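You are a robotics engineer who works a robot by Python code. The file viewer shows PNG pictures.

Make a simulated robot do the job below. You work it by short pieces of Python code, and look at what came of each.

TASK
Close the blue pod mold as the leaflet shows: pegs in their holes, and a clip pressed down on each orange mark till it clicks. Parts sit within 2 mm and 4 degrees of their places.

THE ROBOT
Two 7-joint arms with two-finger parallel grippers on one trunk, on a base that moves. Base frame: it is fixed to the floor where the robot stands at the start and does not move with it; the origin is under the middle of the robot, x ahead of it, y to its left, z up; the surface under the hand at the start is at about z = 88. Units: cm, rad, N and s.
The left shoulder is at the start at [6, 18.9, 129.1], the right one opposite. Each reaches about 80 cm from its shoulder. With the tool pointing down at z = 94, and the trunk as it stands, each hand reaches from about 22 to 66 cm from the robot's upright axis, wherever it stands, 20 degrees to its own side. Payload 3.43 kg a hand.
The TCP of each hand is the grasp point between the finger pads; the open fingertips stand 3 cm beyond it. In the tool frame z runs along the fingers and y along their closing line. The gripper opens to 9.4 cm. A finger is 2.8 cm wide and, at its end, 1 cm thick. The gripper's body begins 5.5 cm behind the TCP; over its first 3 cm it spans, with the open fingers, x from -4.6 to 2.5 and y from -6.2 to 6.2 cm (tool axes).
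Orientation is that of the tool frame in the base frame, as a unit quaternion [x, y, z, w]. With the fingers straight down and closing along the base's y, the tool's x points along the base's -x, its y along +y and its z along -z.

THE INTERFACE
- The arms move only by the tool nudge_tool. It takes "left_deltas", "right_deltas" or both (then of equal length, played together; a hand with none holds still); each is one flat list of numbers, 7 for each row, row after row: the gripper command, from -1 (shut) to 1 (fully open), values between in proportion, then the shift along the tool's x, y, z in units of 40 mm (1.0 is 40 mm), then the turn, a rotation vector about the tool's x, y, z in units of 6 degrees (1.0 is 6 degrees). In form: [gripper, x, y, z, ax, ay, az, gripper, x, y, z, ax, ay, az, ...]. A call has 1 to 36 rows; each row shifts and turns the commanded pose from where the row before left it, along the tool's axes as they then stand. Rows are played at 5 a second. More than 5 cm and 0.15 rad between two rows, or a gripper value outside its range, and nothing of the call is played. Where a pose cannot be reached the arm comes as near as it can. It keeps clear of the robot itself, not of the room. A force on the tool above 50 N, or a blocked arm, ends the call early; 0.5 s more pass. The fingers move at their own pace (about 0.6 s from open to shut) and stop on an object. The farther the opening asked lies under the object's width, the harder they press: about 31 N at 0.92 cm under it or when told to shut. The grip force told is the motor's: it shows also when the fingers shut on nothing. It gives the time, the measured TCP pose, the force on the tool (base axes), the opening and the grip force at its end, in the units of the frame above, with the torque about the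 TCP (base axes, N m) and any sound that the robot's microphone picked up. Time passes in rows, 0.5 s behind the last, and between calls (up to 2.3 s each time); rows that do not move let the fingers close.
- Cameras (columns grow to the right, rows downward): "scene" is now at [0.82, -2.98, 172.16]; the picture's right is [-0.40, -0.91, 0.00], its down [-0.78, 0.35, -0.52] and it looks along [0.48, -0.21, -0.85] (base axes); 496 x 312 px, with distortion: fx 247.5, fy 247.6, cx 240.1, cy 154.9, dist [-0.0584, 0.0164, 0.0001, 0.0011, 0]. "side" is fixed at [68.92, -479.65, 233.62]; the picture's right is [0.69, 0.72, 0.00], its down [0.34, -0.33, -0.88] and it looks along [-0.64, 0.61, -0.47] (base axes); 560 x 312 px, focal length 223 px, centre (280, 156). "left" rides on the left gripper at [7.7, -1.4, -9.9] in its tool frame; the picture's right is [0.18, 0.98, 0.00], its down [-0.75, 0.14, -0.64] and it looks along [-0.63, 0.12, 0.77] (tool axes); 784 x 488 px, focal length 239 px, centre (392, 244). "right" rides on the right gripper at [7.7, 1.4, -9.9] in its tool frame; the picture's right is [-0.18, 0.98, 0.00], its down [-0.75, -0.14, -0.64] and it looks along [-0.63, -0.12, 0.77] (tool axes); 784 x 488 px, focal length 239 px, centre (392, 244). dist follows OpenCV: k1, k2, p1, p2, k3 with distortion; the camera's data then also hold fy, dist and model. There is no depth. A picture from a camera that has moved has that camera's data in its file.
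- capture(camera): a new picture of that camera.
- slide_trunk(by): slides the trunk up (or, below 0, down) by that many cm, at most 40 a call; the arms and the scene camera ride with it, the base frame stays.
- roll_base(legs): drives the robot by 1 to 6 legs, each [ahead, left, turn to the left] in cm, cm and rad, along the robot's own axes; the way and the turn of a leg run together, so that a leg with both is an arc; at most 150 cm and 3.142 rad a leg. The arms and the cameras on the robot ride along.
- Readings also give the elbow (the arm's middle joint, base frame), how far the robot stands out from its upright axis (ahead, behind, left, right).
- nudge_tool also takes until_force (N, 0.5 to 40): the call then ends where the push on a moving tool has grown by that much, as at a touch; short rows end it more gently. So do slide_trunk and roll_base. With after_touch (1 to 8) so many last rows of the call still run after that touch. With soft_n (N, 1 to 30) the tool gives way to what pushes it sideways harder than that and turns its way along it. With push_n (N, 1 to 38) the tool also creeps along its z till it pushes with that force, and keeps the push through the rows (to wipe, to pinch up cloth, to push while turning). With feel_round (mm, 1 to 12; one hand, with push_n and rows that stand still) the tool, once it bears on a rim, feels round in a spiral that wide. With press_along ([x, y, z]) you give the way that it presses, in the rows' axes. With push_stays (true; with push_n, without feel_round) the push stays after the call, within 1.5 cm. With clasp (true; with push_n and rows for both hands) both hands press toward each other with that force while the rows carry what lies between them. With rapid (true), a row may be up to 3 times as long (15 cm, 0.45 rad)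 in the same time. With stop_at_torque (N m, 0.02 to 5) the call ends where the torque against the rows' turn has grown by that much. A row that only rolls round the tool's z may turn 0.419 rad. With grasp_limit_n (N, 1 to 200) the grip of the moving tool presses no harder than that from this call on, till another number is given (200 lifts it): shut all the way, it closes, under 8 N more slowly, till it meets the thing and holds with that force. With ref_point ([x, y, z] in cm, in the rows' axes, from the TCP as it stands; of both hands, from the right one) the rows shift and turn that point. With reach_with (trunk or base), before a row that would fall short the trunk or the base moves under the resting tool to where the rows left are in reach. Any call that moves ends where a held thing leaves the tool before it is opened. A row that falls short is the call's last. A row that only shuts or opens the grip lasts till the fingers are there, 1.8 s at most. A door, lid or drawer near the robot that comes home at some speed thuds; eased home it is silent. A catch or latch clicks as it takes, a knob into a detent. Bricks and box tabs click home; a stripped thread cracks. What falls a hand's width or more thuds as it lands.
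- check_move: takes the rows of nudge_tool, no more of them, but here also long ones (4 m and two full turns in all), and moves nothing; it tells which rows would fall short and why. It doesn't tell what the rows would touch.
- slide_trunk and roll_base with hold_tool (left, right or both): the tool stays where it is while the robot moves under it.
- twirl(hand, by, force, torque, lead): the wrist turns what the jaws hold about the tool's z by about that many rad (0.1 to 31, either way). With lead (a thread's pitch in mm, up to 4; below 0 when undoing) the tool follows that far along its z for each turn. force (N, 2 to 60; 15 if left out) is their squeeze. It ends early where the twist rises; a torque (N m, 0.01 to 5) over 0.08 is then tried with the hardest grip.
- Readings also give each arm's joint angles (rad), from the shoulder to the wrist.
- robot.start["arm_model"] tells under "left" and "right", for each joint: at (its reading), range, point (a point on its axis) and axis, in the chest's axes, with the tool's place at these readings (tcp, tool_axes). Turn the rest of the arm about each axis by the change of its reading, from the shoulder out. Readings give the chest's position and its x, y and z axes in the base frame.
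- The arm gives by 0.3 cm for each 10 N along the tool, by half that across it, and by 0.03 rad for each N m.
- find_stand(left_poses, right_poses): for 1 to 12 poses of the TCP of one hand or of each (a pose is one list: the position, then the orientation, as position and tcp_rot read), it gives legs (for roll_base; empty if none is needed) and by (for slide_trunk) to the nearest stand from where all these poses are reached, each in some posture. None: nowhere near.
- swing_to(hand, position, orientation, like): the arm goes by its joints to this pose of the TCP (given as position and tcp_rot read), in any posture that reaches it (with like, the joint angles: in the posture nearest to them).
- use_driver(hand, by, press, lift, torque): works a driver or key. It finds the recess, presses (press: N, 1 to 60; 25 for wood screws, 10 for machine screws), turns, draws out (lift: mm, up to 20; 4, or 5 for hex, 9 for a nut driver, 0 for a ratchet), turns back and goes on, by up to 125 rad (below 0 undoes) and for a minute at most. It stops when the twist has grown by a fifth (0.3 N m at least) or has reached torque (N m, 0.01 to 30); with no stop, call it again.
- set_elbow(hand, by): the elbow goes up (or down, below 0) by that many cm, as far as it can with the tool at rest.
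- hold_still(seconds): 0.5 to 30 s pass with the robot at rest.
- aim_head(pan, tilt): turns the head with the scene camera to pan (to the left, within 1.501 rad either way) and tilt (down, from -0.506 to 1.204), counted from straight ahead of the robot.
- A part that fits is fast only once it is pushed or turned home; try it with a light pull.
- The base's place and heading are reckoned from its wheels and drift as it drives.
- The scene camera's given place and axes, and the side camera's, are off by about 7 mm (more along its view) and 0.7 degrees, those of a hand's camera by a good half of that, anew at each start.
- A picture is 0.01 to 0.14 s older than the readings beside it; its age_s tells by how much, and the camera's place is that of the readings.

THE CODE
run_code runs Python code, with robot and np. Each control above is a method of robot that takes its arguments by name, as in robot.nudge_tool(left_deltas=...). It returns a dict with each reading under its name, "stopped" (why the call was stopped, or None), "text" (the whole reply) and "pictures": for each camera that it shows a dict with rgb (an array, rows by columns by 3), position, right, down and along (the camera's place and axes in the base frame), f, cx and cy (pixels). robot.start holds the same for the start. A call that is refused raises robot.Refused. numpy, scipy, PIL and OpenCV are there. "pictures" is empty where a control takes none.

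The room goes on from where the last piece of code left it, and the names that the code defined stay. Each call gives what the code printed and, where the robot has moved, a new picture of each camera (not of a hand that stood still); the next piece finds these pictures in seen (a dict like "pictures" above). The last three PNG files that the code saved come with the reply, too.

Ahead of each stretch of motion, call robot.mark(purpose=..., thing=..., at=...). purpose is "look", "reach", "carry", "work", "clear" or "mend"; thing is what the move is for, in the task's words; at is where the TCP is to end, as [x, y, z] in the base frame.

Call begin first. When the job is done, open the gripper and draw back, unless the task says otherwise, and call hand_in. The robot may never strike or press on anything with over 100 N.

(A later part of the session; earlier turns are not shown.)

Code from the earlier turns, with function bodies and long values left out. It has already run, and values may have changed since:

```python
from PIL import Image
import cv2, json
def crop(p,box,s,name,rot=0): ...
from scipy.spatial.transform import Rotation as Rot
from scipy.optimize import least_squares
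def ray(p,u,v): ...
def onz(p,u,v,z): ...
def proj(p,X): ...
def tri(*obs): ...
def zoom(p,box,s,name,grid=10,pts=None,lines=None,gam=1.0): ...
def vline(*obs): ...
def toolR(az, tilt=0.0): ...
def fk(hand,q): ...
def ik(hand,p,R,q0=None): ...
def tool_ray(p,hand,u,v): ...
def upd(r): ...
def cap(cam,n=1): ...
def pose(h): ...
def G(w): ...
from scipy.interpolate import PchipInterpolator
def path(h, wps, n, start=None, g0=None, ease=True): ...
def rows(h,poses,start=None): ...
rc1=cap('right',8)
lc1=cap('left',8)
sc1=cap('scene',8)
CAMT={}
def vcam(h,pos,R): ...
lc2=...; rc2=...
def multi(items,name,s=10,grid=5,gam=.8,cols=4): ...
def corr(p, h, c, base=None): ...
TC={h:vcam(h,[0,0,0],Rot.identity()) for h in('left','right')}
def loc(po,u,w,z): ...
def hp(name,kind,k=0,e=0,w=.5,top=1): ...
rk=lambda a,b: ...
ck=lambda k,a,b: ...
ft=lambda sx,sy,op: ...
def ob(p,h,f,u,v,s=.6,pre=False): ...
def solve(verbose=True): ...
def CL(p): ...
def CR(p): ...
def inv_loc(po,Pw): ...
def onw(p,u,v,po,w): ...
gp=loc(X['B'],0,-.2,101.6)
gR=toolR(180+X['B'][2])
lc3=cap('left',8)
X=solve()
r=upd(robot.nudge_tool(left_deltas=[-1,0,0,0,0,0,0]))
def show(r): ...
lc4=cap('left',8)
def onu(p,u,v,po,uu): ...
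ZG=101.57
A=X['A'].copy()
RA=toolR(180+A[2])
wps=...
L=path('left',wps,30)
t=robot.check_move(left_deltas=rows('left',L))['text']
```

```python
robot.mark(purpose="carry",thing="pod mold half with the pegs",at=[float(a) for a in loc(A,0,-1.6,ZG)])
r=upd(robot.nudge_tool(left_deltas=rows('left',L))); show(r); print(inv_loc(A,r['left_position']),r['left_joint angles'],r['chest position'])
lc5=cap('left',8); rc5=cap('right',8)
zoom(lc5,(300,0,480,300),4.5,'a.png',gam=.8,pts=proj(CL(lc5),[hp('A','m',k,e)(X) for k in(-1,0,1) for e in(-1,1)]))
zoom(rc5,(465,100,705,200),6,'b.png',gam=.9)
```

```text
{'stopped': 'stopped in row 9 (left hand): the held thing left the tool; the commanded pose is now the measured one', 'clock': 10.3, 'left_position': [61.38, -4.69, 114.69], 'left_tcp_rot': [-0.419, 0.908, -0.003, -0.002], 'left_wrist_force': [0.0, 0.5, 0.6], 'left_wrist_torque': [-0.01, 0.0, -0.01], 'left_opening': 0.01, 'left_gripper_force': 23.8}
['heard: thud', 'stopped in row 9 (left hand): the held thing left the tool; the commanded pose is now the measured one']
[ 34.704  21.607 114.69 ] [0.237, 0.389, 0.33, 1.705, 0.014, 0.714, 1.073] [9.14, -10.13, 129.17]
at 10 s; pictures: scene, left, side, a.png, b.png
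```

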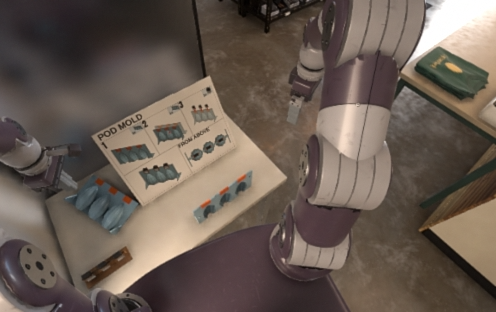

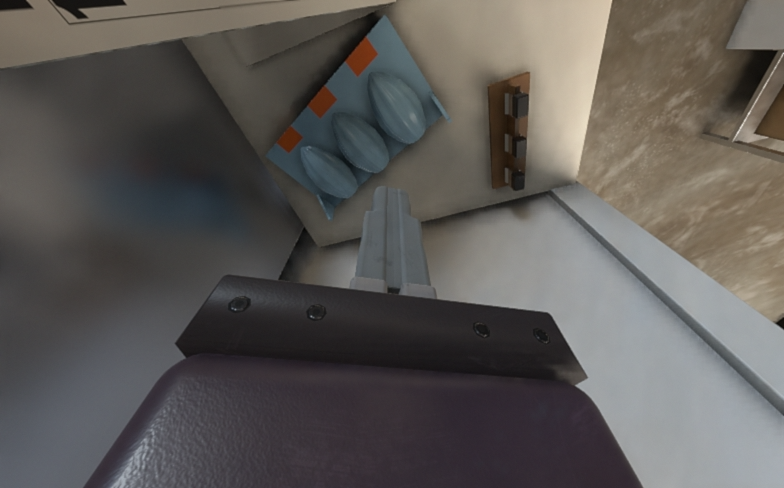

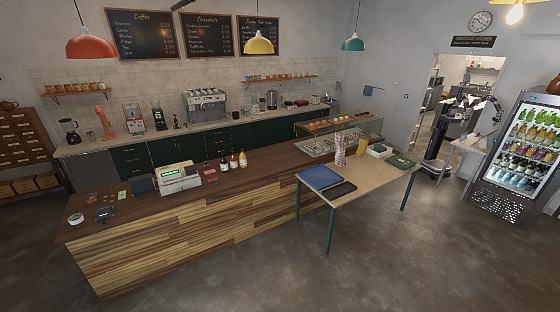

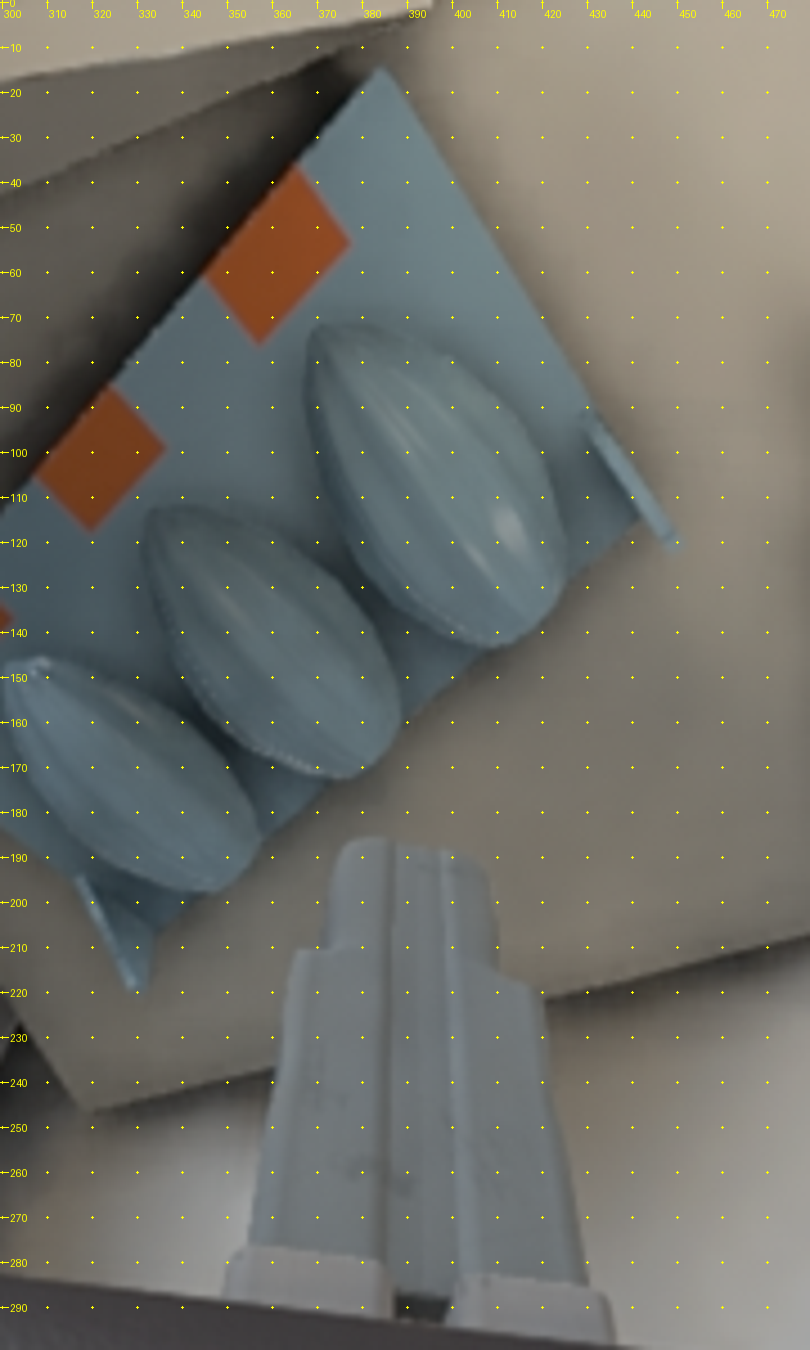

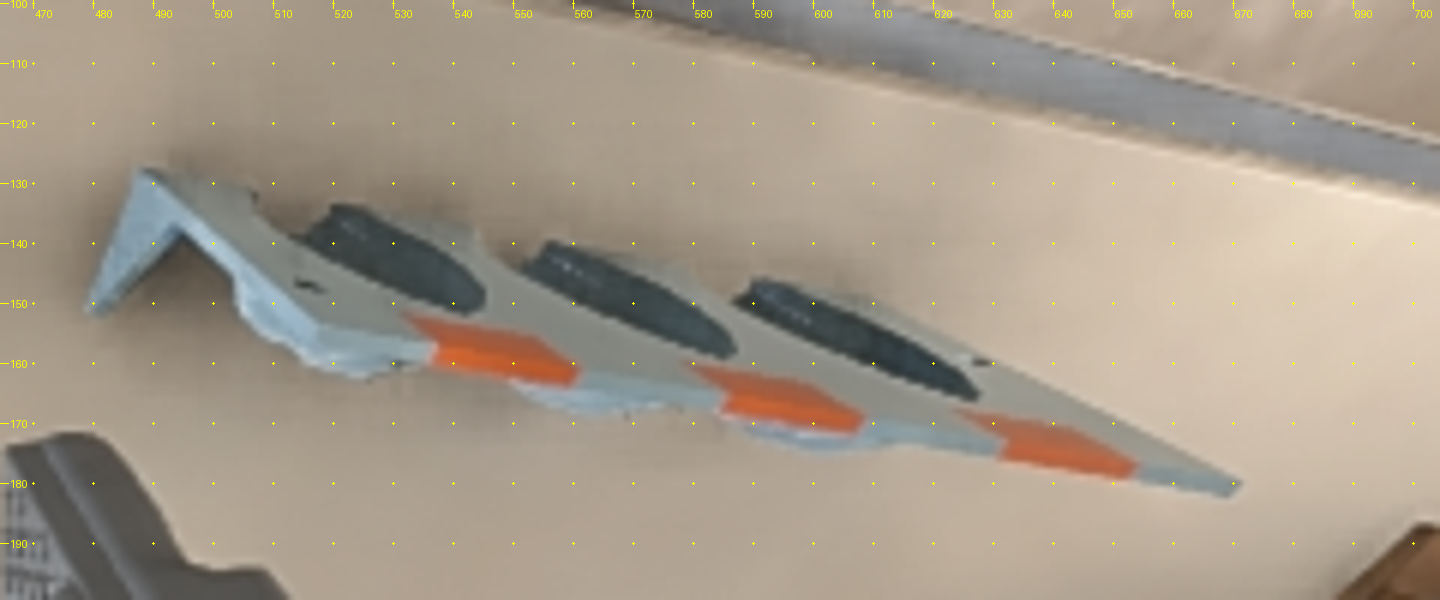

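```python
sc5=cap('scene',8)
zoom(lc5,(215,0,545,260),4.5,'a.png',gam=.75,grid=20)
zoom(rc5,(570,170,784,400),5,'b.png',gam=.8,grid=20)
d=np.abs(rc5['rgbf']-rc2['rgbf']).sum(2); d2=np.abs(sc5['rgbf']-sc1['rgbf']).sum(2)
M=np.zeros((488,784+496)); M[:,:784]=d; M[:312,784:]=d2
Image.fromarray(np.clip(M*3,0,255).astype(np.uint8)).save('c.png')
# B body coordinates: u, o (outward), h (up)
BP=[((-11.45,.4,12.36),(384.3,14)),((-8.64,.4,12.36),(365.3,35.3)),((-8.64,.4,10.1),(377.7,53.5)),((-5.26,.4,10.1),(357,76.3)),((-5.26,.4,12.36),(344.5,60)),((-1.69,.4,12.36),(323.5,84.3)),((-1.69,.4,10.1),(336.5,99)),((1.69,.4,10.1),(319.5,117.7)),((1.69,.4,12.36),(306.7,104.5)),((-11.27,3.9,0),(449.5,121)),((11.27,3.9,0),(329.8,219.5)),((-11.27,.4,3.8),(430.5,93)),((11.27,.4,3.8),(317,194))]
def fitB(p,BP,x0):
    def f(x): return (proj(p,Rot.from_rotvec(x[3:]).apply([b[0] for b in BP])+x[:3])-[b[1] for b in BP]).ravel()
    s=least_squares(f,x0); return s.x,s.fun
R0=Rot.from_euler('z',20,degrees=True)*Rot.from_euler('x',85,degrees=True)
xb,e=fitB(CL(lc5),BP,np.r_[66,0,88.3,R0.as_rotvec()]); print(xb,e)
RB=Rot.from_rotvec(xb[3:]); print(RB.as_matrix())
for c in [(-11.45,0,0),(11.45,0,0),(-11.45,0,12.36),(11.45,0,12.36),(-10.3,-1.03,9.35),(10.3,-1.03,5.35),(-11.27,3.9,0)]:
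    q=RB.apply(c)+xb[:3]; print(c,q,inv_loc(A,q))
for n,q in [('stand far',(251,66)),('stand near',(392,7)),('table far left',(319,246)),('table near left',(577,181)),('near edge',(611,2)),('far edge',(182,40))]:
    q=onz(CL(lc5),*q,88); print(n,q,inv_loc(A,q))
print('rack',[inv_loc(A,rk(a,b)(X)) for a in(-1,1) for b in(-1,1)])
```

```text
[65.668  0.169 88.886  1.546  0.168  0.122] [-0.285 -1.768 -0.581  0.044  0.925  1.992  0.812  2.215 -0.698  0.398  0.526 -0.216  1.549  1.376  1.638  1.382  0.471 -0.228  0.543  1.085 -1.882
  0.105 -1.354 -4.959 -2.467 -1.584]
[[ 0.982  0.028  0.184]
 [ 0.184  0.023 -0.983]
 [-0.031  0.999  0.017]]
(-11.45, 0, 0) [54.419 -1.935 89.244] [35.983 14.23  89.244]
(11.45, 0, 0) [76.918  2.272 88.528] [44.685 35.4   88.528]
(-11.45, 0, 12.36) [ 56.697 -14.081  89.458] [24.555 18.935 89.458]
(11.45, 0, 12.36) [79.196 -9.874 88.742] [33.258 40.105 88.742]
(-10.3, -1.03, 9.35) [ 57.244 -10.936  88.34 ] [27.746 18.83  88.34 ]
(10.3, -1.03, 5.35) [76.745 -3.22  87.627] [39.273 36.35  87.627]
(-11.27, 3.9, 0) [54.703 -1.813 93.136] [36.16  14.484 93.136]
stand far [ 73.319 -18.173  88.   ] [23.936 36.042 88.   ]
stand near [ 55.729 -14.144  88.   ] [24.297 18.001 88.   ]
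table far left [85.234  8.333 88.   ] [52.313 42.308 88.   ]
table near left [39.534 18.074 88.   ] [52.54  -4.419 88.   ]
near edge [35.118 -2.922 88.   ] [31.085 -4.465 88.   ]
far edge [ 78.327 -23.788  88.   ] [19.459 42.089 88.   ]
rack [array([34.585,  3.734, 88.319]), array([34.524,  8.566, 88.319]), array([49.439,  3.923, 88.319]), array([49.378,  8.754, 88.319])]
at 10 s; pictures: a.png, b.png, c.png
```

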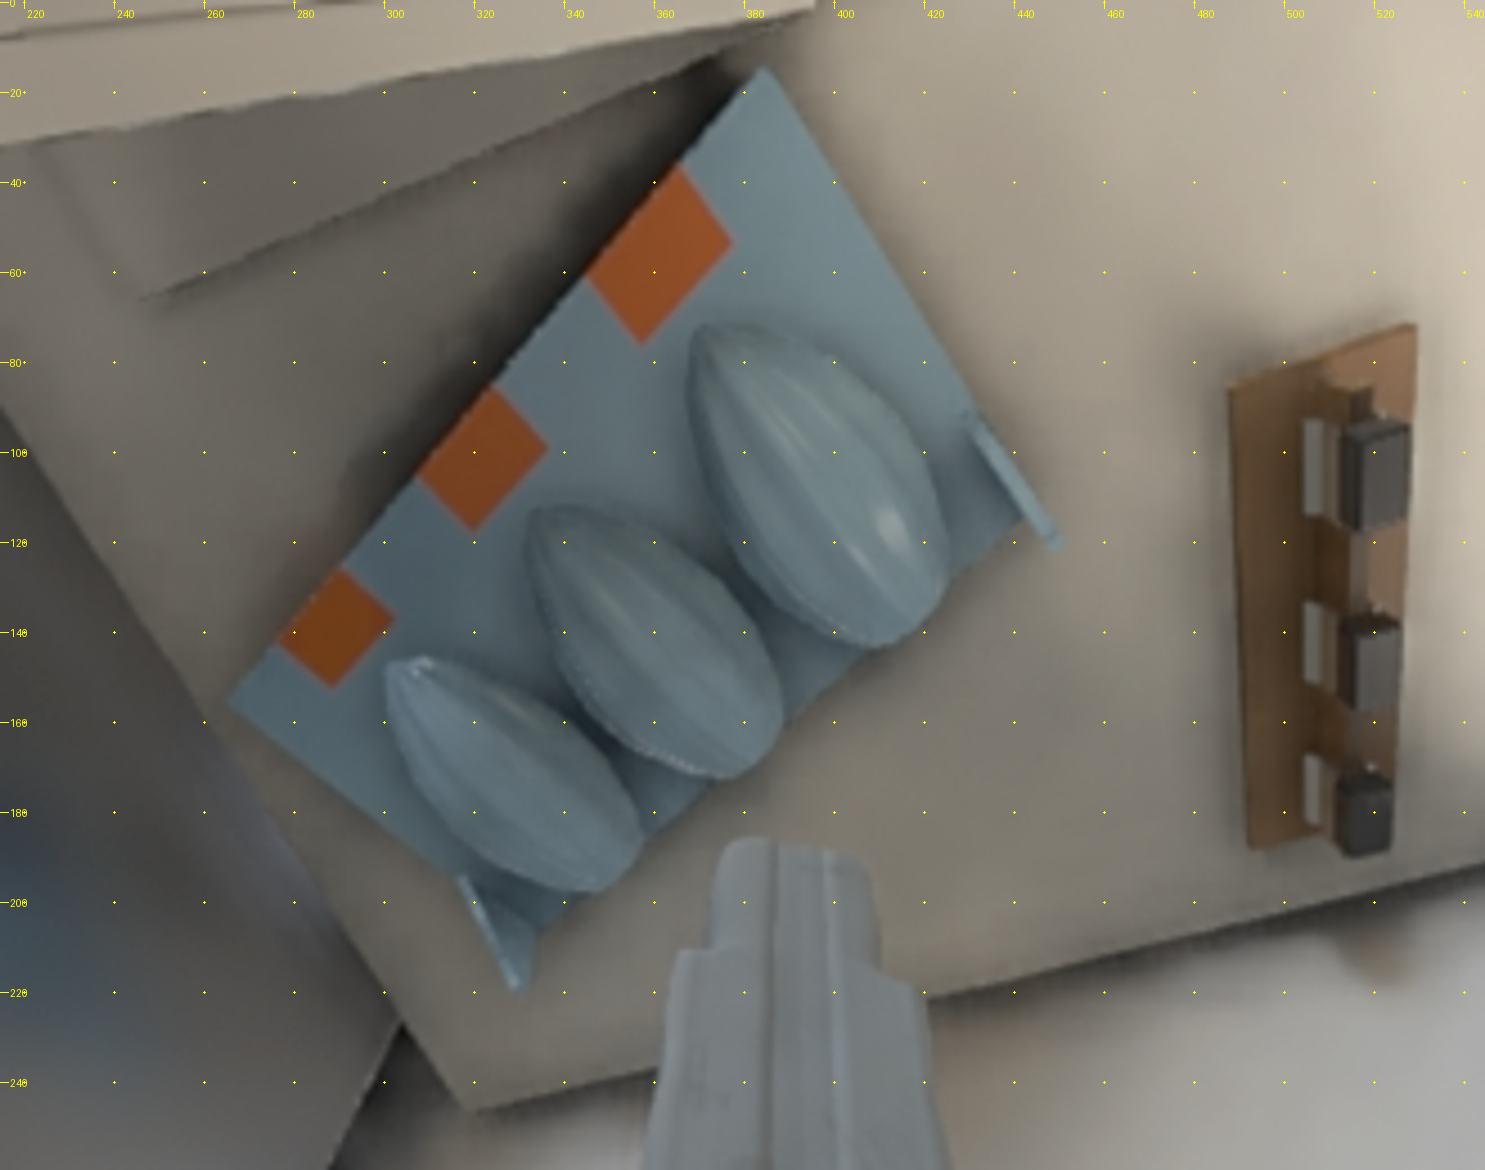

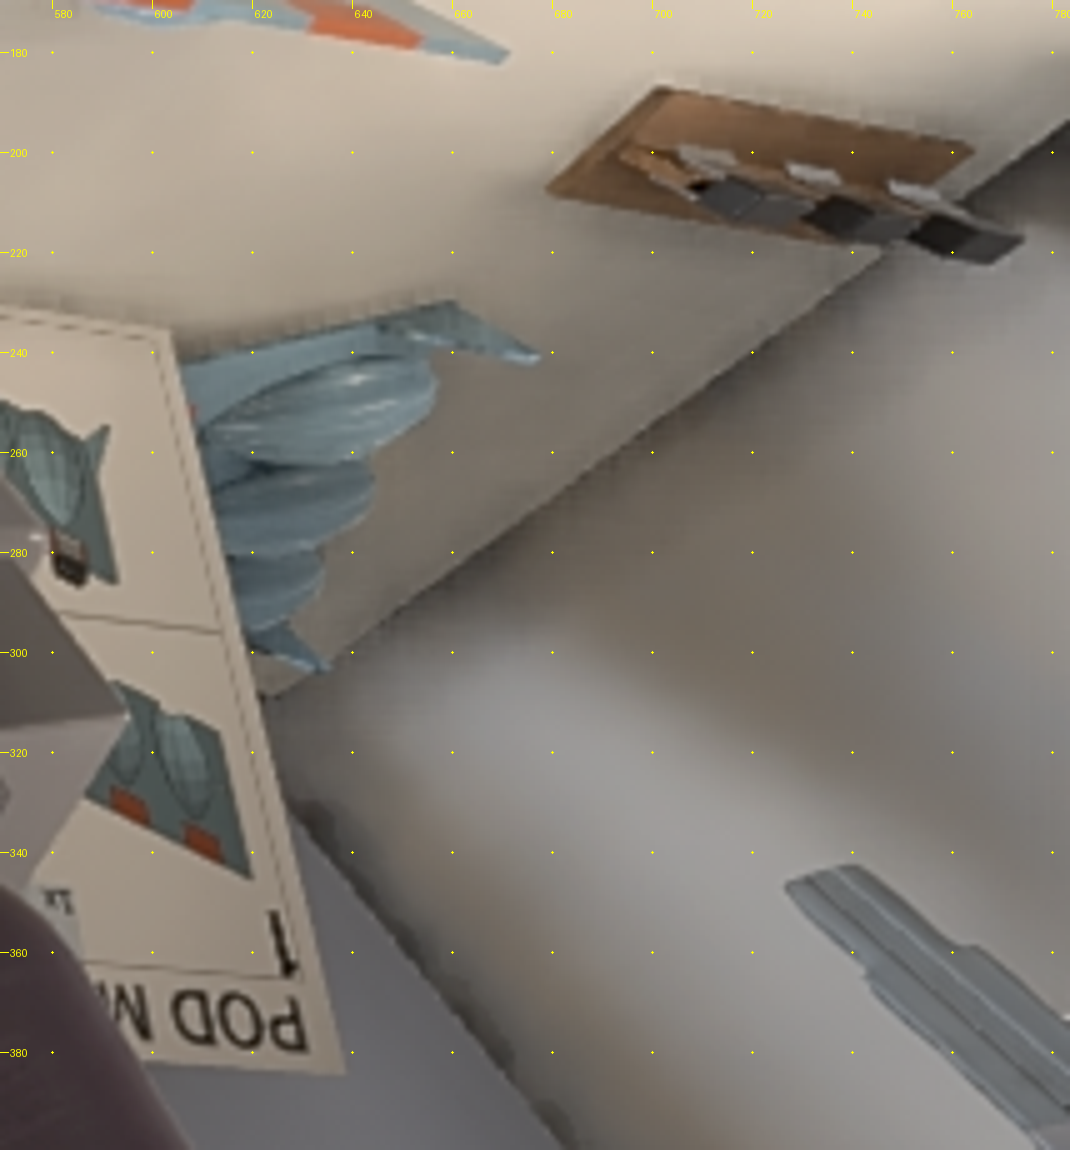

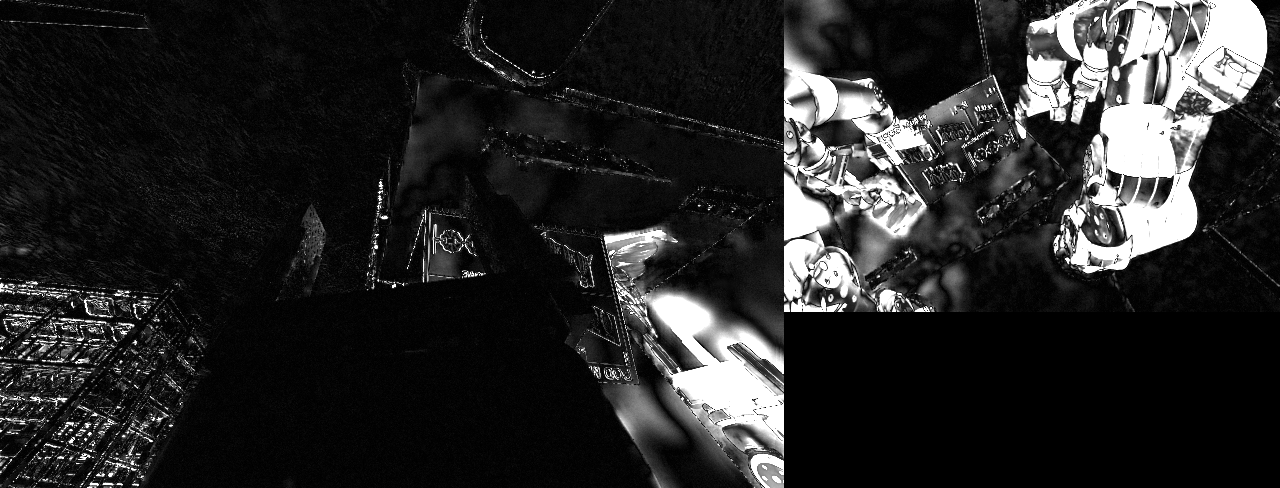

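```python
def shift(p,q,box):
    a=p['rgbf'].mean(2)[box[1]:box[3],box[0]:box[2]].astype(np.float32); b=q['rgbf'].mean(2)[box[1]:box[3],box[0]:box[2]].astype(np.float32)
    W=np.eye(2,3,dtype=np.float32); cc,W=cv2.findTransformECC(a,b,W,cv2.MOTION_TRANSLATION,(3,100,1e-6),None,1); return W[:,2],round(cc,3)
for n,b in [('leaf r',(415,205,468,265)),('leaf top',(598,355,632,385)),('leaf l',(560,228,600,262)),('A',(475,120,680,185)),('rack',(680,185,775,222)),('corner',(405,60,440,90))]: print(n,shift(rc2,rc5,b))
def mpts(d):
    Lh,H,pi,mh,hm,fo,fh=d
    l=[((-Lh,.4,H),(384.3,14)),((-pi-mh,.4,H),(365.3,35.3)),((-pi-mh,.4,hm),(377.7,53.5)),((-pi+mh,.4,hm),(357,76.3)),((-pi+mh,.4,H),(344.5,60)),((-mh,.4,H),(323.5,84.3)),((-mh,.4,hm),(336.5,99)),((mh,.4,hm),(319.5,117.7)),((mh,.4,H),(306.7,104.5)),
       ((pi-mh,.4,H),(290,125)),((pi-mh,.4,hm),(302.7,137)),((pi+mh,.4,hm),(288.2,152.3)),((pi+mh,.4,H),(275.8,141.7)),((Lh,.4,H),(264.8,155)),
       ((-Lh+.25,fo,0),(449.5,121)),((Lh-.25,fo,0),(329.8,219.5)),((-Lh+.25,.4,fh),(430.5,93)),((Lh-.25,.4,fh),(317,194))]
    r=[((-Lh+.25,fo,0),(678,241)),((Lh-.25,fo,0),(635.5,303)),((-Lh,0,0),(659.7,229.3))]
    return l,r
def f(x):
    l,r=mpts(x[6:13]); R=Rot.from_rotvec(x[3:6]); o=[]
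    for c,b in((CL(lc5),l),(CR(rc5),r)): o.append((proj(c,R.apply([q[0] for q in b])+x[:3])-[q[1] for q in b]).ravel()/.6)
    o.append((x[6:13]-[11.45,12.36,6.95,1.69,10.1,3.9,3.8])/[.05,.2,.04,.03,.3,.5,.5])
    return np.concatenate(o)
s=least_squares(f,np.r_[xb,11.45,12.36,6.95,1.69,10.1,3.9,3.8]); print(s.x,s.fun)
xb=s.x[:6]; RB=Rot.from_rotvec(xb[3:]); print(RB.as_matrix()); Lh,H,_,_,_,fo,fh=s.x[6:]
for c in [(-Lh,0,0),(Lh,0,0),(-Lh,0,H),(Lh,0,H),(-10.3,-1.03,9.35),(10.3,-1.03,5.35),(-Lh+.25,fo,0)]:
    q=RB.apply(c)+xb[:3]; print(np.array(c),q,inv_loc(A,q))
```

```text
leaf r (array([-0.548,  0.065], dtype=float32), 0.977)
leaf top (array([-0.271,  0.176], dtype=float32), 0.969)
leaf l (array([-0.361,  0.055], dtype=float32), 0.977)
A (array([0.058, 0.014], dtype=float32), 0.997)
rack (array([0.052, 0.058], dtype=float32), 0.997)
corner (array([-0.025, -0.018], dtype=float32), 0.999)
[65.763  0.226 87.889  1.461  0.119  0.161 11.467 12.478  6.994  1.676 10.46   3.96   3.245] [ 0.397 -1.255  0.165  0.809 -0.028  0.203  0.077  0.195  0.002  0.656  0.807  0.425  0.337 -0.186  0.229  0.063  0.228  0.412 -0.26  -0.403 -0.05
 -0.866  0.206  0.044 -0.466 -0.125 -0.62  -0.521  0.678  1.287  1.528 -0.552 -0.36  -1.334  1.168  0.949 -1.878  1.228 -0.623  2.016 -0.615  1.857
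  0.334  0.592  1.101 -0.463  1.199  0.119 -1.11 ]
[[ 0.983 -0.036  0.178]
 [ 0.181  0.102 -0.978]
 [ 0.017  0.994  0.107]]
[-11.467   0.      0.   ] [54.487 -1.849 87.69 ] [36.081 14.28  87.69 ]
[11.467  0.     0.   ] [77.039  2.3   88.089] [44.737 35.513 88.089]
[-11.467   0.     12.478] [ 56.709 -14.055  89.026] [24.584 18.941 89.026]
[11.467  0.    12.478] [79.26  -9.906 89.425] [33.239 40.175 89.425]
[-10.3   -1.03   9.35] [ 57.337 -10.889  87.687] [27.811 18.911 87.687]
[10.3  -1.03  5.35] [76.881 -3.25  87.618] [39.272 36.49  87.618]
[-11.217   3.96    0.   ] [54.589 -1.399 91.631] [36.542 14.288 91.631]
at 10 s; pictures: none, as the robot has not moved
```

```python
ZT=87.75; Lh=11.46; H=12.42
def Bpose(cu,cw,phi,th,dz=0.):
    R=Rot.from_euler('z',A[2]+phi,degrees=True)*Rot.from_euler('x',90-th,degrees=True)
    return loc(A,cu,cw,ZT+dz)+R.apply([Lh,0,0]),R
def gripB(al=24,ug=-11.25,o0=1.12,h0=1.5):
    a=np.radians(al); z=-np.array([0,np.cos(a),np.sin(a)]); x=np.array([0,-np.sin(a),np.cos(a)])
    return np.array([ug,o0,h0])-3*z,Rot.from_matrix(np.stack([x,np.cross(z,x),z],1))
def comp(a,b): return a[0]+a[1].apply(b[0]),a[1]*b[1]
def boxpts(lo,hi,n=4): return np.array(np.meshgrid(*[np.linspace(a,b,n) for a,b in zip(lo,hi)])).reshape(3,-1).T
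def handpts(h):
    c=CAMT[h]; M=np.stack([c['right'],c['down'],c['along']],1)
    cyl=np.array([[4.8*np.cos(t),4.8*np.sin(t),z] for t in np.linspace(0,6.28,13) for z in(-12,-16,-20,-25)])
    return dict(body=boxpts([-4.6,-6.2,-12],[2.5,6.2,-5.5]),cam=boxpts([-1.8,-1.8,-3],[1.8,1.8,.3],3)@M.T+c['position'],wrist=cyl)
Bpts=np.r_[np.array([[u,0,h] for u in np.linspace(-Lh,Lh,24) for h in(0,4,8,H)]),[[s*Lh,o,0] for s in(-1,1) for o in(2,4)],[[k*7+3.1*np.cos(t),3.1*np.sin(t),h] for k in(-1,0,1) for t in np.linspace(.3,2.84,7) for h in(1,4,6)],[[-10.3,-1.05,9.35],[10.3,-1.05,5.35]]]
def toA(Pw):
    a=np.radians(A[2]); d=Pw[:,:2]-A[:2]; return np.stack([d@[np.cos(a),np.sin(a)],d@[np.sin(a),-np.cos(a)],Pw[:,2]-ZT],1)
def dbox(q,lo,hi):
    d=np.maximum(np.array(lo)-q,q-np.array(hi)); return np.linalg.norm(np.maximum(d,0),axis=1)+np.minimum(d.max(1),0)
def clear(Pw):
    q=toA(Pw); e=np.stack([q[:,0]-24.3,(17.0+.49*q[:,2]-q[:,1])*.898,q[:,2]-28,q[:,1]-36.5],1)
    return dict(leaf=(np.linalg.norm(np.maximum(e,0),axis=1)+np.minimum(e.max(1),0)).min(),wall=(52.4-q[:,0]).min(),back=(42.2-q[:,1]).min(),rack=min(dbox(q,[34.5,3.7,0],[49.5,8.8,.6]).min(),dbox(q,[34.8,5.2,0],[49.2,7.4,4.9]).min()),A=dbox(q,[-Lh,0,0],[Lh,4,H]).min(),table=q[:,2].min())
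def report(bp,tp,h):
    c=clear(bp[0]+bp[1].apply(Bpts)); c.pop('table'); s=' B:'+' '.join(f'{k} {v:.1f}' for k,v in c.items() if v<4)
    for n,pp in handpts(h).items():
        c=clear(tp[0]+tp[1].apply(pp)); s+=f' | {n}:'+' '.join(f'{k} {v:.1f}' for k,v in c.items() if v<4)
    return s
KEY=np.array([[0,36.08,14.28,-67.8,6.1],[.33,35.0,16.3,-50,32],[.66,31,19,-24,60],[1,27.3,21.5,-8,89]])
fk_=PchipInterpolator(KEY[:,0],KEY[:,1:])
def chest(x,y,h): return np.array([x+.3,y+.13,129.17]),Rot.from_euler('z',h)
def ikw(h,tp,ch,q0=None): return ik(h,ch[1].inv().apply(tp[0]-ch[0]),(ch[1].inv()*tp[1]).as_matrix(),q0)
ch=chest(10.2,-6.5,-.377); q=np.array([.8,1,.3,1.1,0,.8,1.2])
for t in np.linspace(0,1,13):
    bp=Bpose(*fk_(t)); tp=comp(bp,gripB()); q,e=ikw('right',tp,ch,q)
    print(fk_(t).round(1),q.round(2),round(e,2),report(bp,tp,'right'))
ps=[[float(a) for a in np.r_[tp[0],tp[1].as_quat()]] for tp in [comp(Bpose(*k[1:]),gripB()) for k in KEY]]
print(robot.find_stand(right_poses=ps)['text'])
```

```text
[ 36.1  14.3 -67.8   6.1] [-0.73  1.37 -0.22  1.78  1.92  0.27  2.98] 8.75  B:leaf 0.3 back 2.0 | body: | cam:leaf 1.6 | wrist:
[ 36.   14.7 -64.   12.4] [-0.77  1.36 -0.22  1.76  1.9   0.16  2.98] 9.15  B:leaf 0.8 back 1.6 | body: | cam:leaf 1.7 | wrist:
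[ 35.7  15.2 -59.7  18.9] [-0.81  1.35 -0.22  1.74  1.85  0.04  2.98] 9.41  B:leaf 1.3 wall 4.0 back 1.3 | body: | cam:leaf 1.9 | wrist:
[ 35.4  15.8 -55.   25.5] [-0.88  1.45 -0.22  1.32  2.84 -0.55  1.92] 4.49  B:leaf 1.9 wall 2.4 back 1.2 | body: | cam:leaf 2.6 | wrist:
[ 35.   16.3 -49.8  32.3] [-0.89  1.5  -0.22  1.18  2.84 -0.68  1.82] 1.51  B:leaf 2.7 wall 1.0 back 1.6 | body: | cam: | wrist:
[ 34.3  17.  -43.5  39.2] [-0.92  1.52 -0.22  1.15  2.73 -0.72  1.82] 0.0  B:leaf 3.3 wall -0.2 back 2.5 | body: | cam: | wrist:
[ 33.2  17.7 -36.4  46.3] [-0.95  1.49 -0.19  1.22  2.49 -0.66  1.94] 0.0  B:leaf 3.8 wall -1.0 | body:rack 3.8 | cam: | wrist:
[ 32.   18.4 -29.3  53.4] [-0.97  1.45 -0.15  1.32  2.17 -0.61  2.16] 0.0  B:wall -1.1 | body:rack 3.6 | cam: | wrist:
[ 30.9  19.1 -23.6  60.6] [-0.99  1.42 -0.08  1.39  1.82 -0.62  2.42] 0.0  B:wall -0.9 | body:rack 3.5 | cam: | wrist:
[ 30.   19.7 -18.9  67.7] [-1.01  1.41 -0.02  1.43  1.52 -0.69  2.67] 0.0  B:wall -0.5 | body:rack 2.9 | cam: | wrist:
[ 29.1  20.3 -14.6  74.8] [-1.02  1.42  0.04  1.45  1.29 -0.8   2.86] 0.0  B:leaf 3.9 wall 0.2 | body:rack 1.5 table 3.6 | cam: | wrist:rack 3.1
[ 28.2  20.9 -11.   81.9] [-1.02  1.41  0.17  1.41  1.13 -0.94  2.98] 0.0  B:leaf 3.6 wall 1.0 | body:rack 0.8 table 2.3 | cam: | wrist:rack 1.6
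[27.3 21.5 -8.  89. ] [-1.01  1.28  0.63  1.07  1.05 -1.05  2.98] 0.0  B:leaf 3.0 wall 1.8 | body:rack -0.7 table 0.9 | cam: | wrist:rack 1.3 table 3.5
legs: [[0.0, 7.5, 0.0], [0.0, 0.0, 0.262]]
by: -10.0
at 10 s; pictures: scene, side
```

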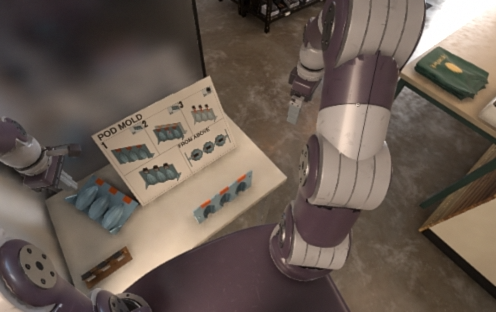

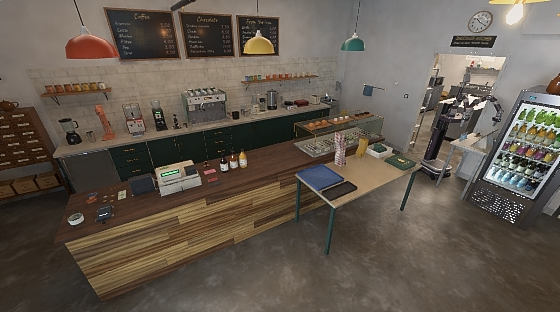

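```python
KEY=np.array([[0,36.08,14.28,-67.8,6.1],[.33,33.2,16.3,-50,32],[.66,28.3,20.8,-24,60],[1,26.3,24.3,-8,89]])
fk_=PchipInterpolator(KEY[:,0],KEY[:,1:])
for base in [(8.84,-10.26,-.457),(10.2,-6.5,-.377),(10.8,-7,-.32)]:
    print(base)
    ch=chest(*base); q=np.array([-.8,1,.3,1.1,0,.8,-1.3])
    for t in np.linspace(-1/12,1,14):
        bp=Bpose(*fk_(max(t,0))); tp=comp(bp,gripB())
        if t<0: tp=(tp[0]+[0,0,7],tp[1])
        q,e=ikw('right',tp,ch,q)
        J=toA(ch[0]+ch[1].apply(fk('right',q)[2]))
        print(fk_(max(t,0)).round(1),q.round(2),round(e,2),(J[[2,3,5]].round(0).tolist(),report(bp,tp,'right')) if base[0]==10.2 else '')
```

```text
(8.84, -10.26, -0.457)
[ 36.1  14.3 -67.8   6.1] [-0.83  1.21  0.23  0.84  0.42  0.84 -1.66] 0.0 
[ 36.1  14.3 -67.8   6.1] [-0.83  1.44  0.18  0.69  0.43  0.82 -1.68] 0.0 
[ 35.5  14.6 -64.   12.4] [-0.86  1.48  0.13  0.65  0.26  0.87 -1.58] 0.0 
[ 34.8  15.  -59.7  18.9] [-0.9   1.51  0.09  0.61  0.11  0.92 -1.52] 0.0 
[ 34.   15.6 -55.   25.5] [-0.93  1.58 -0.05  0.67 -0.03  0.94 -1.49] 0.0 
[ 33.2  16.3 -49.8  32.3] [-0.96  1.6  -0.09  0.69 -0.18  0.94 -1.46] 0.0 
[ 32.   17.3 -43.5  39.2] [-0.99  1.57 -0.06  0.74 -0.34  0.89 -1.43] 0.0 
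[ 30.6  18.5 -36.4  46.3] [-1.01  1.51  0.    0.83 -0.54  0.8  -1.37] 0.0 
[ 29.2  19.8 -29.3  53.4] [-1.02  1.44  0.09  0.91 -0.8   0.71 -1.24] 0.0 
[ 28.2  20.9 -23.6  60.6] [-1.03  1.38  0.2   0.95 -1.1   0.67 -1.04] 0.0 
[ 27.6  21.8 -18.9  67.7] [-1.05  1.34  0.32  0.94 -1.38  0.69 -0.82] 0.0 
[ 27.   22.7 -14.6  74.8] [-1.05  1.33  0.42  0.91 -1.64  0.74 -0.63] 0.0 
[ 26.5  23.5 -11.   81.9] [-1.05  1.34  0.5   0.87 -1.85  0.83 -0.48] 0.0 
[26.3 24.3 -8.  89. ] [-1.05  1.4   0.54  0.82 -2.    0.94 -0.39] 0.0 
(10.2, -6.5, -0.377)
[ 36.1  14.3 -67.8   6.1] [-0.7   1.01  0.4   1.03  0.48  0.72 -1.8 ] 0.0 ([[10.0, -14.0, 50.0], [18.0, 0.0, 49.0], [28.0, 18.0, 31.0]], ' B:leaf 0.3 back 2.0 | body: | cam: | wrist:')
[ 36.1  14.3 -67.8   6.1] [-0.7   1.22  0.38  0.9   0.51  0.67 -1.84] 0.0 ([[11.0, -12.0, 47.0], [19.0, 1.0, 43.0], [28.0, 18.0, 24.0]], ' B:leaf 0.3 back 2.0 | body: | cam:leaf 1.6 | wrist:')
[ 35.5  14.6 -64.   12.4] [-0.74  1.23  0.34  0.89  0.32  0.68 -1.71] 0.0 ([[11.0, -13.0, 47.0], [20.0, 1.0, 43.0], [30.0, 17.0, 24.0]], ' B:leaf 0.3 back 1.7 | body: | cam:leaf 1.7 | wrist:')
[ 34.8  15.  -59.7  18.9] [-0.78  1.25  0.32  0.87  0.14  0.71 -1.6 ] 0.0 ([[12.0, -13.0, 47.0], [21.0, 0.0, 43.0], [32.0, 17.0, 25.0]], ' B:leaf 0.4 back 1.4 | body: | cam:leaf 1.9 | wrist:')
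[ 34.   15.6 -55.   25.5] [-0.81  1.26  0.31  0.86 -0.04  0.73 -1.51] 0.0 ([[12.0, -13.0, 46.0], [22.0, -0.0, 43.0], [34.0, 16.0, 25.0]], ' B:leaf 0.6 wall 3.8 back 1.4 | body: | cam:leaf 2.2 | wrist:')
[ 33.2  16.3 -49.8  32.3] [-0.85  1.25  0.32  0.85 -0.22  0.73 -1.43] 0.0 ([[13.0, -14.0, 46.0], [23.0, -1.0, 43.0], [35.0, 15.0, 25.0]], ' B:leaf 0.8 wall 2.8 back 1.6 | body: | cam:leaf 2.9 | wrist:')
[ 32.   17.3 -43.5  39.2] [-0.88  1.23  0.35  0.86 -0.41  0.71 -1.36] 0.0 ([[13.0, -14.0, 47.0], [23.0, -2.0, 43.0], [36.0, 13.0, 24.0]], ' B:leaf 1.1 wall 2.1 back 2.2 | body: | cam:leaf 3.7 | wrist:')
[ 30.6  18.5 -36.4  46.3] [-0.9   1.19  0.43  0.88 -0.65  0.66 -1.26] 0.0 ([[13.0, -14.0, 47.0], [23.0, -3.0, 43.0], [36.0, 12.0, 24.0]], ' B:leaf 1.2 wall 1.7 back 3.2 | body: | cam: | wrist:')
[ 29.2  19.8 -29.3  53.4] [-0.91  1.13  0.56  0.88 -0.93  0.62 -1.11] 0.0 ([[13.0, -15.0, 48.0], [23.0, -3.0, 43.0], [35.0, 10.0, 22.0]], ' B:leaf 1.3 wall 1.6 | body: | cam: | wrist:')
[ 28.2  20.9 -23.6  60.6] [-0.92  1.08  0.71  0.83 -1.21  0.62 -0.92] 0.0 ([[13.0, -15.0, 49.0], [23.0, -4.0, 42.0], [34.0, 8.0, 21.0]], ' B:leaf 1.5 wall 1.8 | body: | cam: | wrist:')
[ 27.6  21.8 -18.9  67.7] [-0.94  1.05  0.85  0.75 -1.47  0.66 -0.75] 0.0 ([[13.0, -15.0, 49.0], [22.0, -5.0, 41.0], [33.0, 6.0, 19.0]], ' B:leaf 1.7 wall 2.0 | body: | cam: | wrist:')
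[ 27.   22.7 -14.6  74.8] [-0.94  1.05  0.97  0.68 -1.7   0.73 -0.59] 0.0 ([[13.0, -15.0, 49.0], [22.0, -6.0, 39.0], [32.0, 5.0, 17.0]], ' B:leaf 1.9 wall 2.3 | body:rack 3.5 table 3.6 | cam: | wrist:rack 3.8')
[ 26.5  23.5 -11.   81.9] [-0.94  1.08  1.04  0.6  -1.89  0.82 -0.46] 0.0 ([[13.0, -15.0, 49.0], [21.0, -7.0, 38.0], [31.0, 3.0, 14.0]], ' B:leaf 1.9 wall 2.6 | body:rack 1.8 table 2.3 | cam: | wrist:rack 3.2')
[26.3 24.3 -8.  89. ] [-0.94  1.16  1.07  0.53 -2.04  0.93 -0.37] 0.0 ([[13.0, -15.0, 48.0], [20.0, -7.0, 35.0], [30.0, 2.0, 11.0]], ' B:leaf 2.0 wall 2.8 | body:leaf 4.0 rack 1.3 table 0.9 | cam: | wrist:rack 2.9 table 3.5')
(10.8, -7, -0.32)
[ 36.1  14.3 -67.8   6.1] [-0.66  0.95  0.45  1.09  0.51  0.67 -1.82] 0.0 
[ 36.1  14.3 -67.8   6.1] [-0.66  1.15  0.44  0.95  0.55  0.62 -1.87] 0.0 
[ 35.5  14.6 -64.   12.4] [-0.7   1.17  0.4   0.95  0.35  0.63 -1.71] 0.0 
[ 34.8  15.  -59.7  18.9] [-0.74  1.18  0.37  0.93  0.15  0.65 -1.59] 0.0 
[ 34.   15.6 -55.   25.5] [-0.78  1.19  0.36  0.92 -0.04  0.67 -1.48] 0.0 
[ 33.2  16.3 -49.8  32.3] [-0.82  1.19  0.37  0.91 -0.23  0.68 -1.39] 0.0 
[ 32.   17.3 -43.5  39.2] [-0.85  1.17  0.41  0.91 -0.43  0.67 -1.3 ] 0.0 
[ 30.6  18.5 -36.4  46.3] [-0.87  1.13  0.49  0.92 -0.67  0.64 -1.2 ] 0.0 
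[ 29.2  19.8 -29.3  53.4] [-0.88  1.07  0.62  0.9  -0.96  0.61 -1.04] 0.0 
[ 28.2  20.9 -23.6  60.6] [-0.9   1.03  0.76  0.85 -1.24  0.63 -0.86] 0.0 
[ 27.6  21.8 -18.9  67.7] [-0.91  1.    0.9   0.78 -1.49  0.67 -0.69] 0.0 
[ 27.   22.7 -14.6  74.8] [-0.92  1.01  1.01  0.71 -1.71  0.75 -0.54] 0.0 
[ 26.5  23.5 -11.   81.9] [-0.92  1.05  1.08  0.64 -1.89  0.85 -0.42] 0.0 
[26.3 24.3 -8.  89. ] [-0.92  1.12  1.18  0.46 -2.    0.94 -0.38] 0.0
at 10 s; pictures: none, as the robot has not moved
```

```python
def rows(h,poses,start=None,long=False):
    p,R=start if start is not None else pose(h); out=[]
    for q,Q,g in poses:
        d=R.inv().apply(np.array(q)-p); w=(R.inv()*Q).as_rotvec()
        assert long or (np.linalg.norm(d)<5 and np.linalg.norm(w)<.15),(d,w)
        out+=[g,*(d/4),*(np.degrees(w)/6)]; p,R=np.array(q),Q
    return [float(x) for x in out]
g0=comp((xb[:3],RB),gripB()); pre=comp(g0,(np.array([0,0,-5.]),Rot.identity()))
print(g0[0],g0[1].as_matrix())
Rr=path('right',[(loc(A,2,3,117),toolR(235,6),G(5)),(loc(A,29,10,103),toolR(274,16),G(2.5)),(pre[0],pre[1],G(2))],20,g0=1)
for p,R,g in Rr: print(toA(p[None])[0],report((xb[:3],RB),(p,R),'right'))
tip=[(*g0,0)]+[(*comp(Bpose(*fk_(t)),gripB()),-1) for t in np.linspace(0,1,15)[1:]]
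LP=(loc(A,43,24,118),toolR(240),G(4))
L=path('left',[LP],8,g0=-1)
allR=Rr+tip; allL=L+[LP]*(len(allR)-len(L))
print(robot.check_move(left_deltas=rows('left',allL,long=True),right_deltas=rows('right',allR,long=True))['text'])
```

```text
[55.044 -4.076 91.823] [[ 0.177 -0.983 -0.039]
 [-0.935 -0.181  0.305]
 [-0.307 -0.017 -0.952]]
[-26.374  -0.304  33.291]  B:leaf 0.3 back 2.1 | body: | cam: | wrist:
[-23.985  -0.151  33.211]  B:leaf 0.3 back 2.1 | body: | cam: | wrist:
[-21.091   0.064  33.034]  B:leaf 0.3 back 2.1 | body: | cam: | wrist:
[-17.775   0.35   32.729]  B:leaf 0.3 back 2.1 | body: | cam: | wrist:
[-14.119   0.715  32.28 ]  B:leaf 0.3 back 2.1 | body: | cam: | wrist:
[-10.203   1.167  31.681]  B:leaf 0.3 back 2.1 | body: | cam: | wrist:
[-6.109  1.709 30.946]  B:leaf 0.3 back 2.1 | body: | cam: | wrist:
[-1.912  2.34  30.099]  B:leaf 0.3 back 2.1 | body: | cam: | wrist:
[ 2.313  3.055 29.179]  B:leaf 0.3 back 2.1 | body: | cam: | wrist:
[ 6.754  3.752 27.96 ]  B:leaf 0.3 back 2.1 | body: | cam: | wrist:
[11.383  4.418 26.315]  B:leaf 0.3 back 2.1 | body: | cam: | wrist:
[15.917  5.138 24.351]  B:leaf 0.3 back 2.1 | body: | cam: | wrist:
[20.09   5.988 22.19 ]  B:leaf 0.3 back 2.1 | body: | cam: | wrist:
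[23.685  7.018 19.953]  B:leaf 0.3 back 2.1 | body: | cam: | wrist:
[26.554  8.247 17.756]  B:leaf 0.3 back 2.1 | body: | cam: | wrist:
[28.631  9.655 15.698]  B:leaf 0.3 back 2.1 | body: | cam: | wrist:
[30.084 11.257 13.739]  B:leaf 0.3 back 2.1 | body: | cam: | wrist:
[31.23  12.989 11.802]  B:leaf 0.3 back 2.1 | body: | cam: | wrist:
[32.047 14.558 10.117]  B:leaf 0.3 back 2.1 | body: | cam: | wrist:
[32.563 15.78   8.831]  B:leaf 0.3 back 2.1 | body: | cam:leaf 3.4 | wrist:
every row is in reach
at 10 s; pictures: scene, side
```

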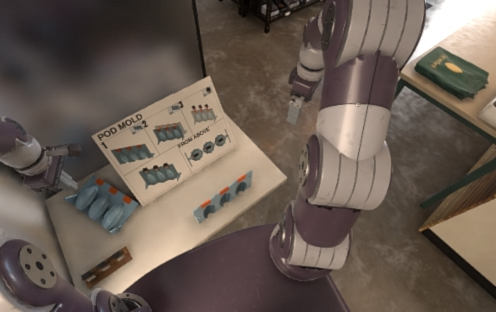

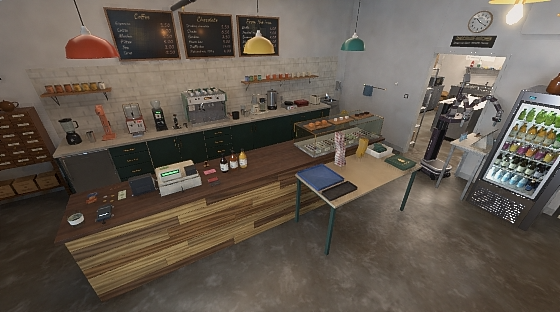

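```python
def show(r,hs=('left',)):
    print('stopped:',r['stopped'],'clock',r['clock'])
    for h in hs: print({k:r.get(h+k) for k in('_position','_tcp_rot','_wrist_force','_wrist_torque','_opening','_gripper_force','_joint angles')},toA(np.array([r[h+'_position']]))[0])
    known=('clock','left_','right_','trunk','robot x','stands','chest axes','head','left joints','right joints')
    print([l for l in r['text'].split('\n') if not l.startswith(known) or 'mean' in l])
robot.mark(purpose="mend",thing="fallen pod mold half with the pegs",at=[float(a) for a in g0[0]])
r=upd(robot.nudge_tool(left_deltas=rows('left',L+[LP]*(len(Rr)-len(L))),right_deltas=rows('right',Rr))); show(r,('left','right'))
print(pre[0],pre[1].as_quat())
rc6=cap('right',8); lc6=cap('left',8)
gus=lambda u:[(u,.4,3.3),(u,3.96,0),(u,.4,0),(u,.4,3.3)]
zoom(rc6,(220,0,480,300),4.5,'a.png',gam=.8,grid=20,pts=proj(CR(rc6),xb[:3]+RB.apply(gus(-11.46)+gus(-11.06))))
```

```text
stopped: None clock 16.0
{'_position': [65.37, 2.83, 117.94], '_tcp_rot': [-0.498, 0.867, 0.0, 0.002], '_wrist_force': [0.6, 0.1, 0.4], '_wrist_torque': [0.03, 0.02, -0.02], '_opening': 4.02, '_gripper_force': 0.3, '_joint angles': [0.426, 0.435, 0.257, 1.58, -0.002, 0.866, 1.079]} [42.879 23.981 30.19 ]
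{'_position': [54.96, -5.46, 96.54], '_tcp_rot': [0.761, -0.63, -0.114, -0.104], '_wrist_force': [-0.7, -0.6, -0.5], '_wrist_torque': [-0.04, -0.01, 0.01], '_opening': 1.9, '_gripper_force': 0.1, '_joint angles': [-0.803, 1.213, 0.262, 0.871, 0.44, 0.777, -1.728]} [32.642 15.478  8.79 ]
['chest position: [9.26, -9.8, 129.06]']
[55.24  -5.598 96.581] [ 0.76  -0.631 -0.114 -0.106]
at 16 s; pictures: scene, right, left, side, a.png
```

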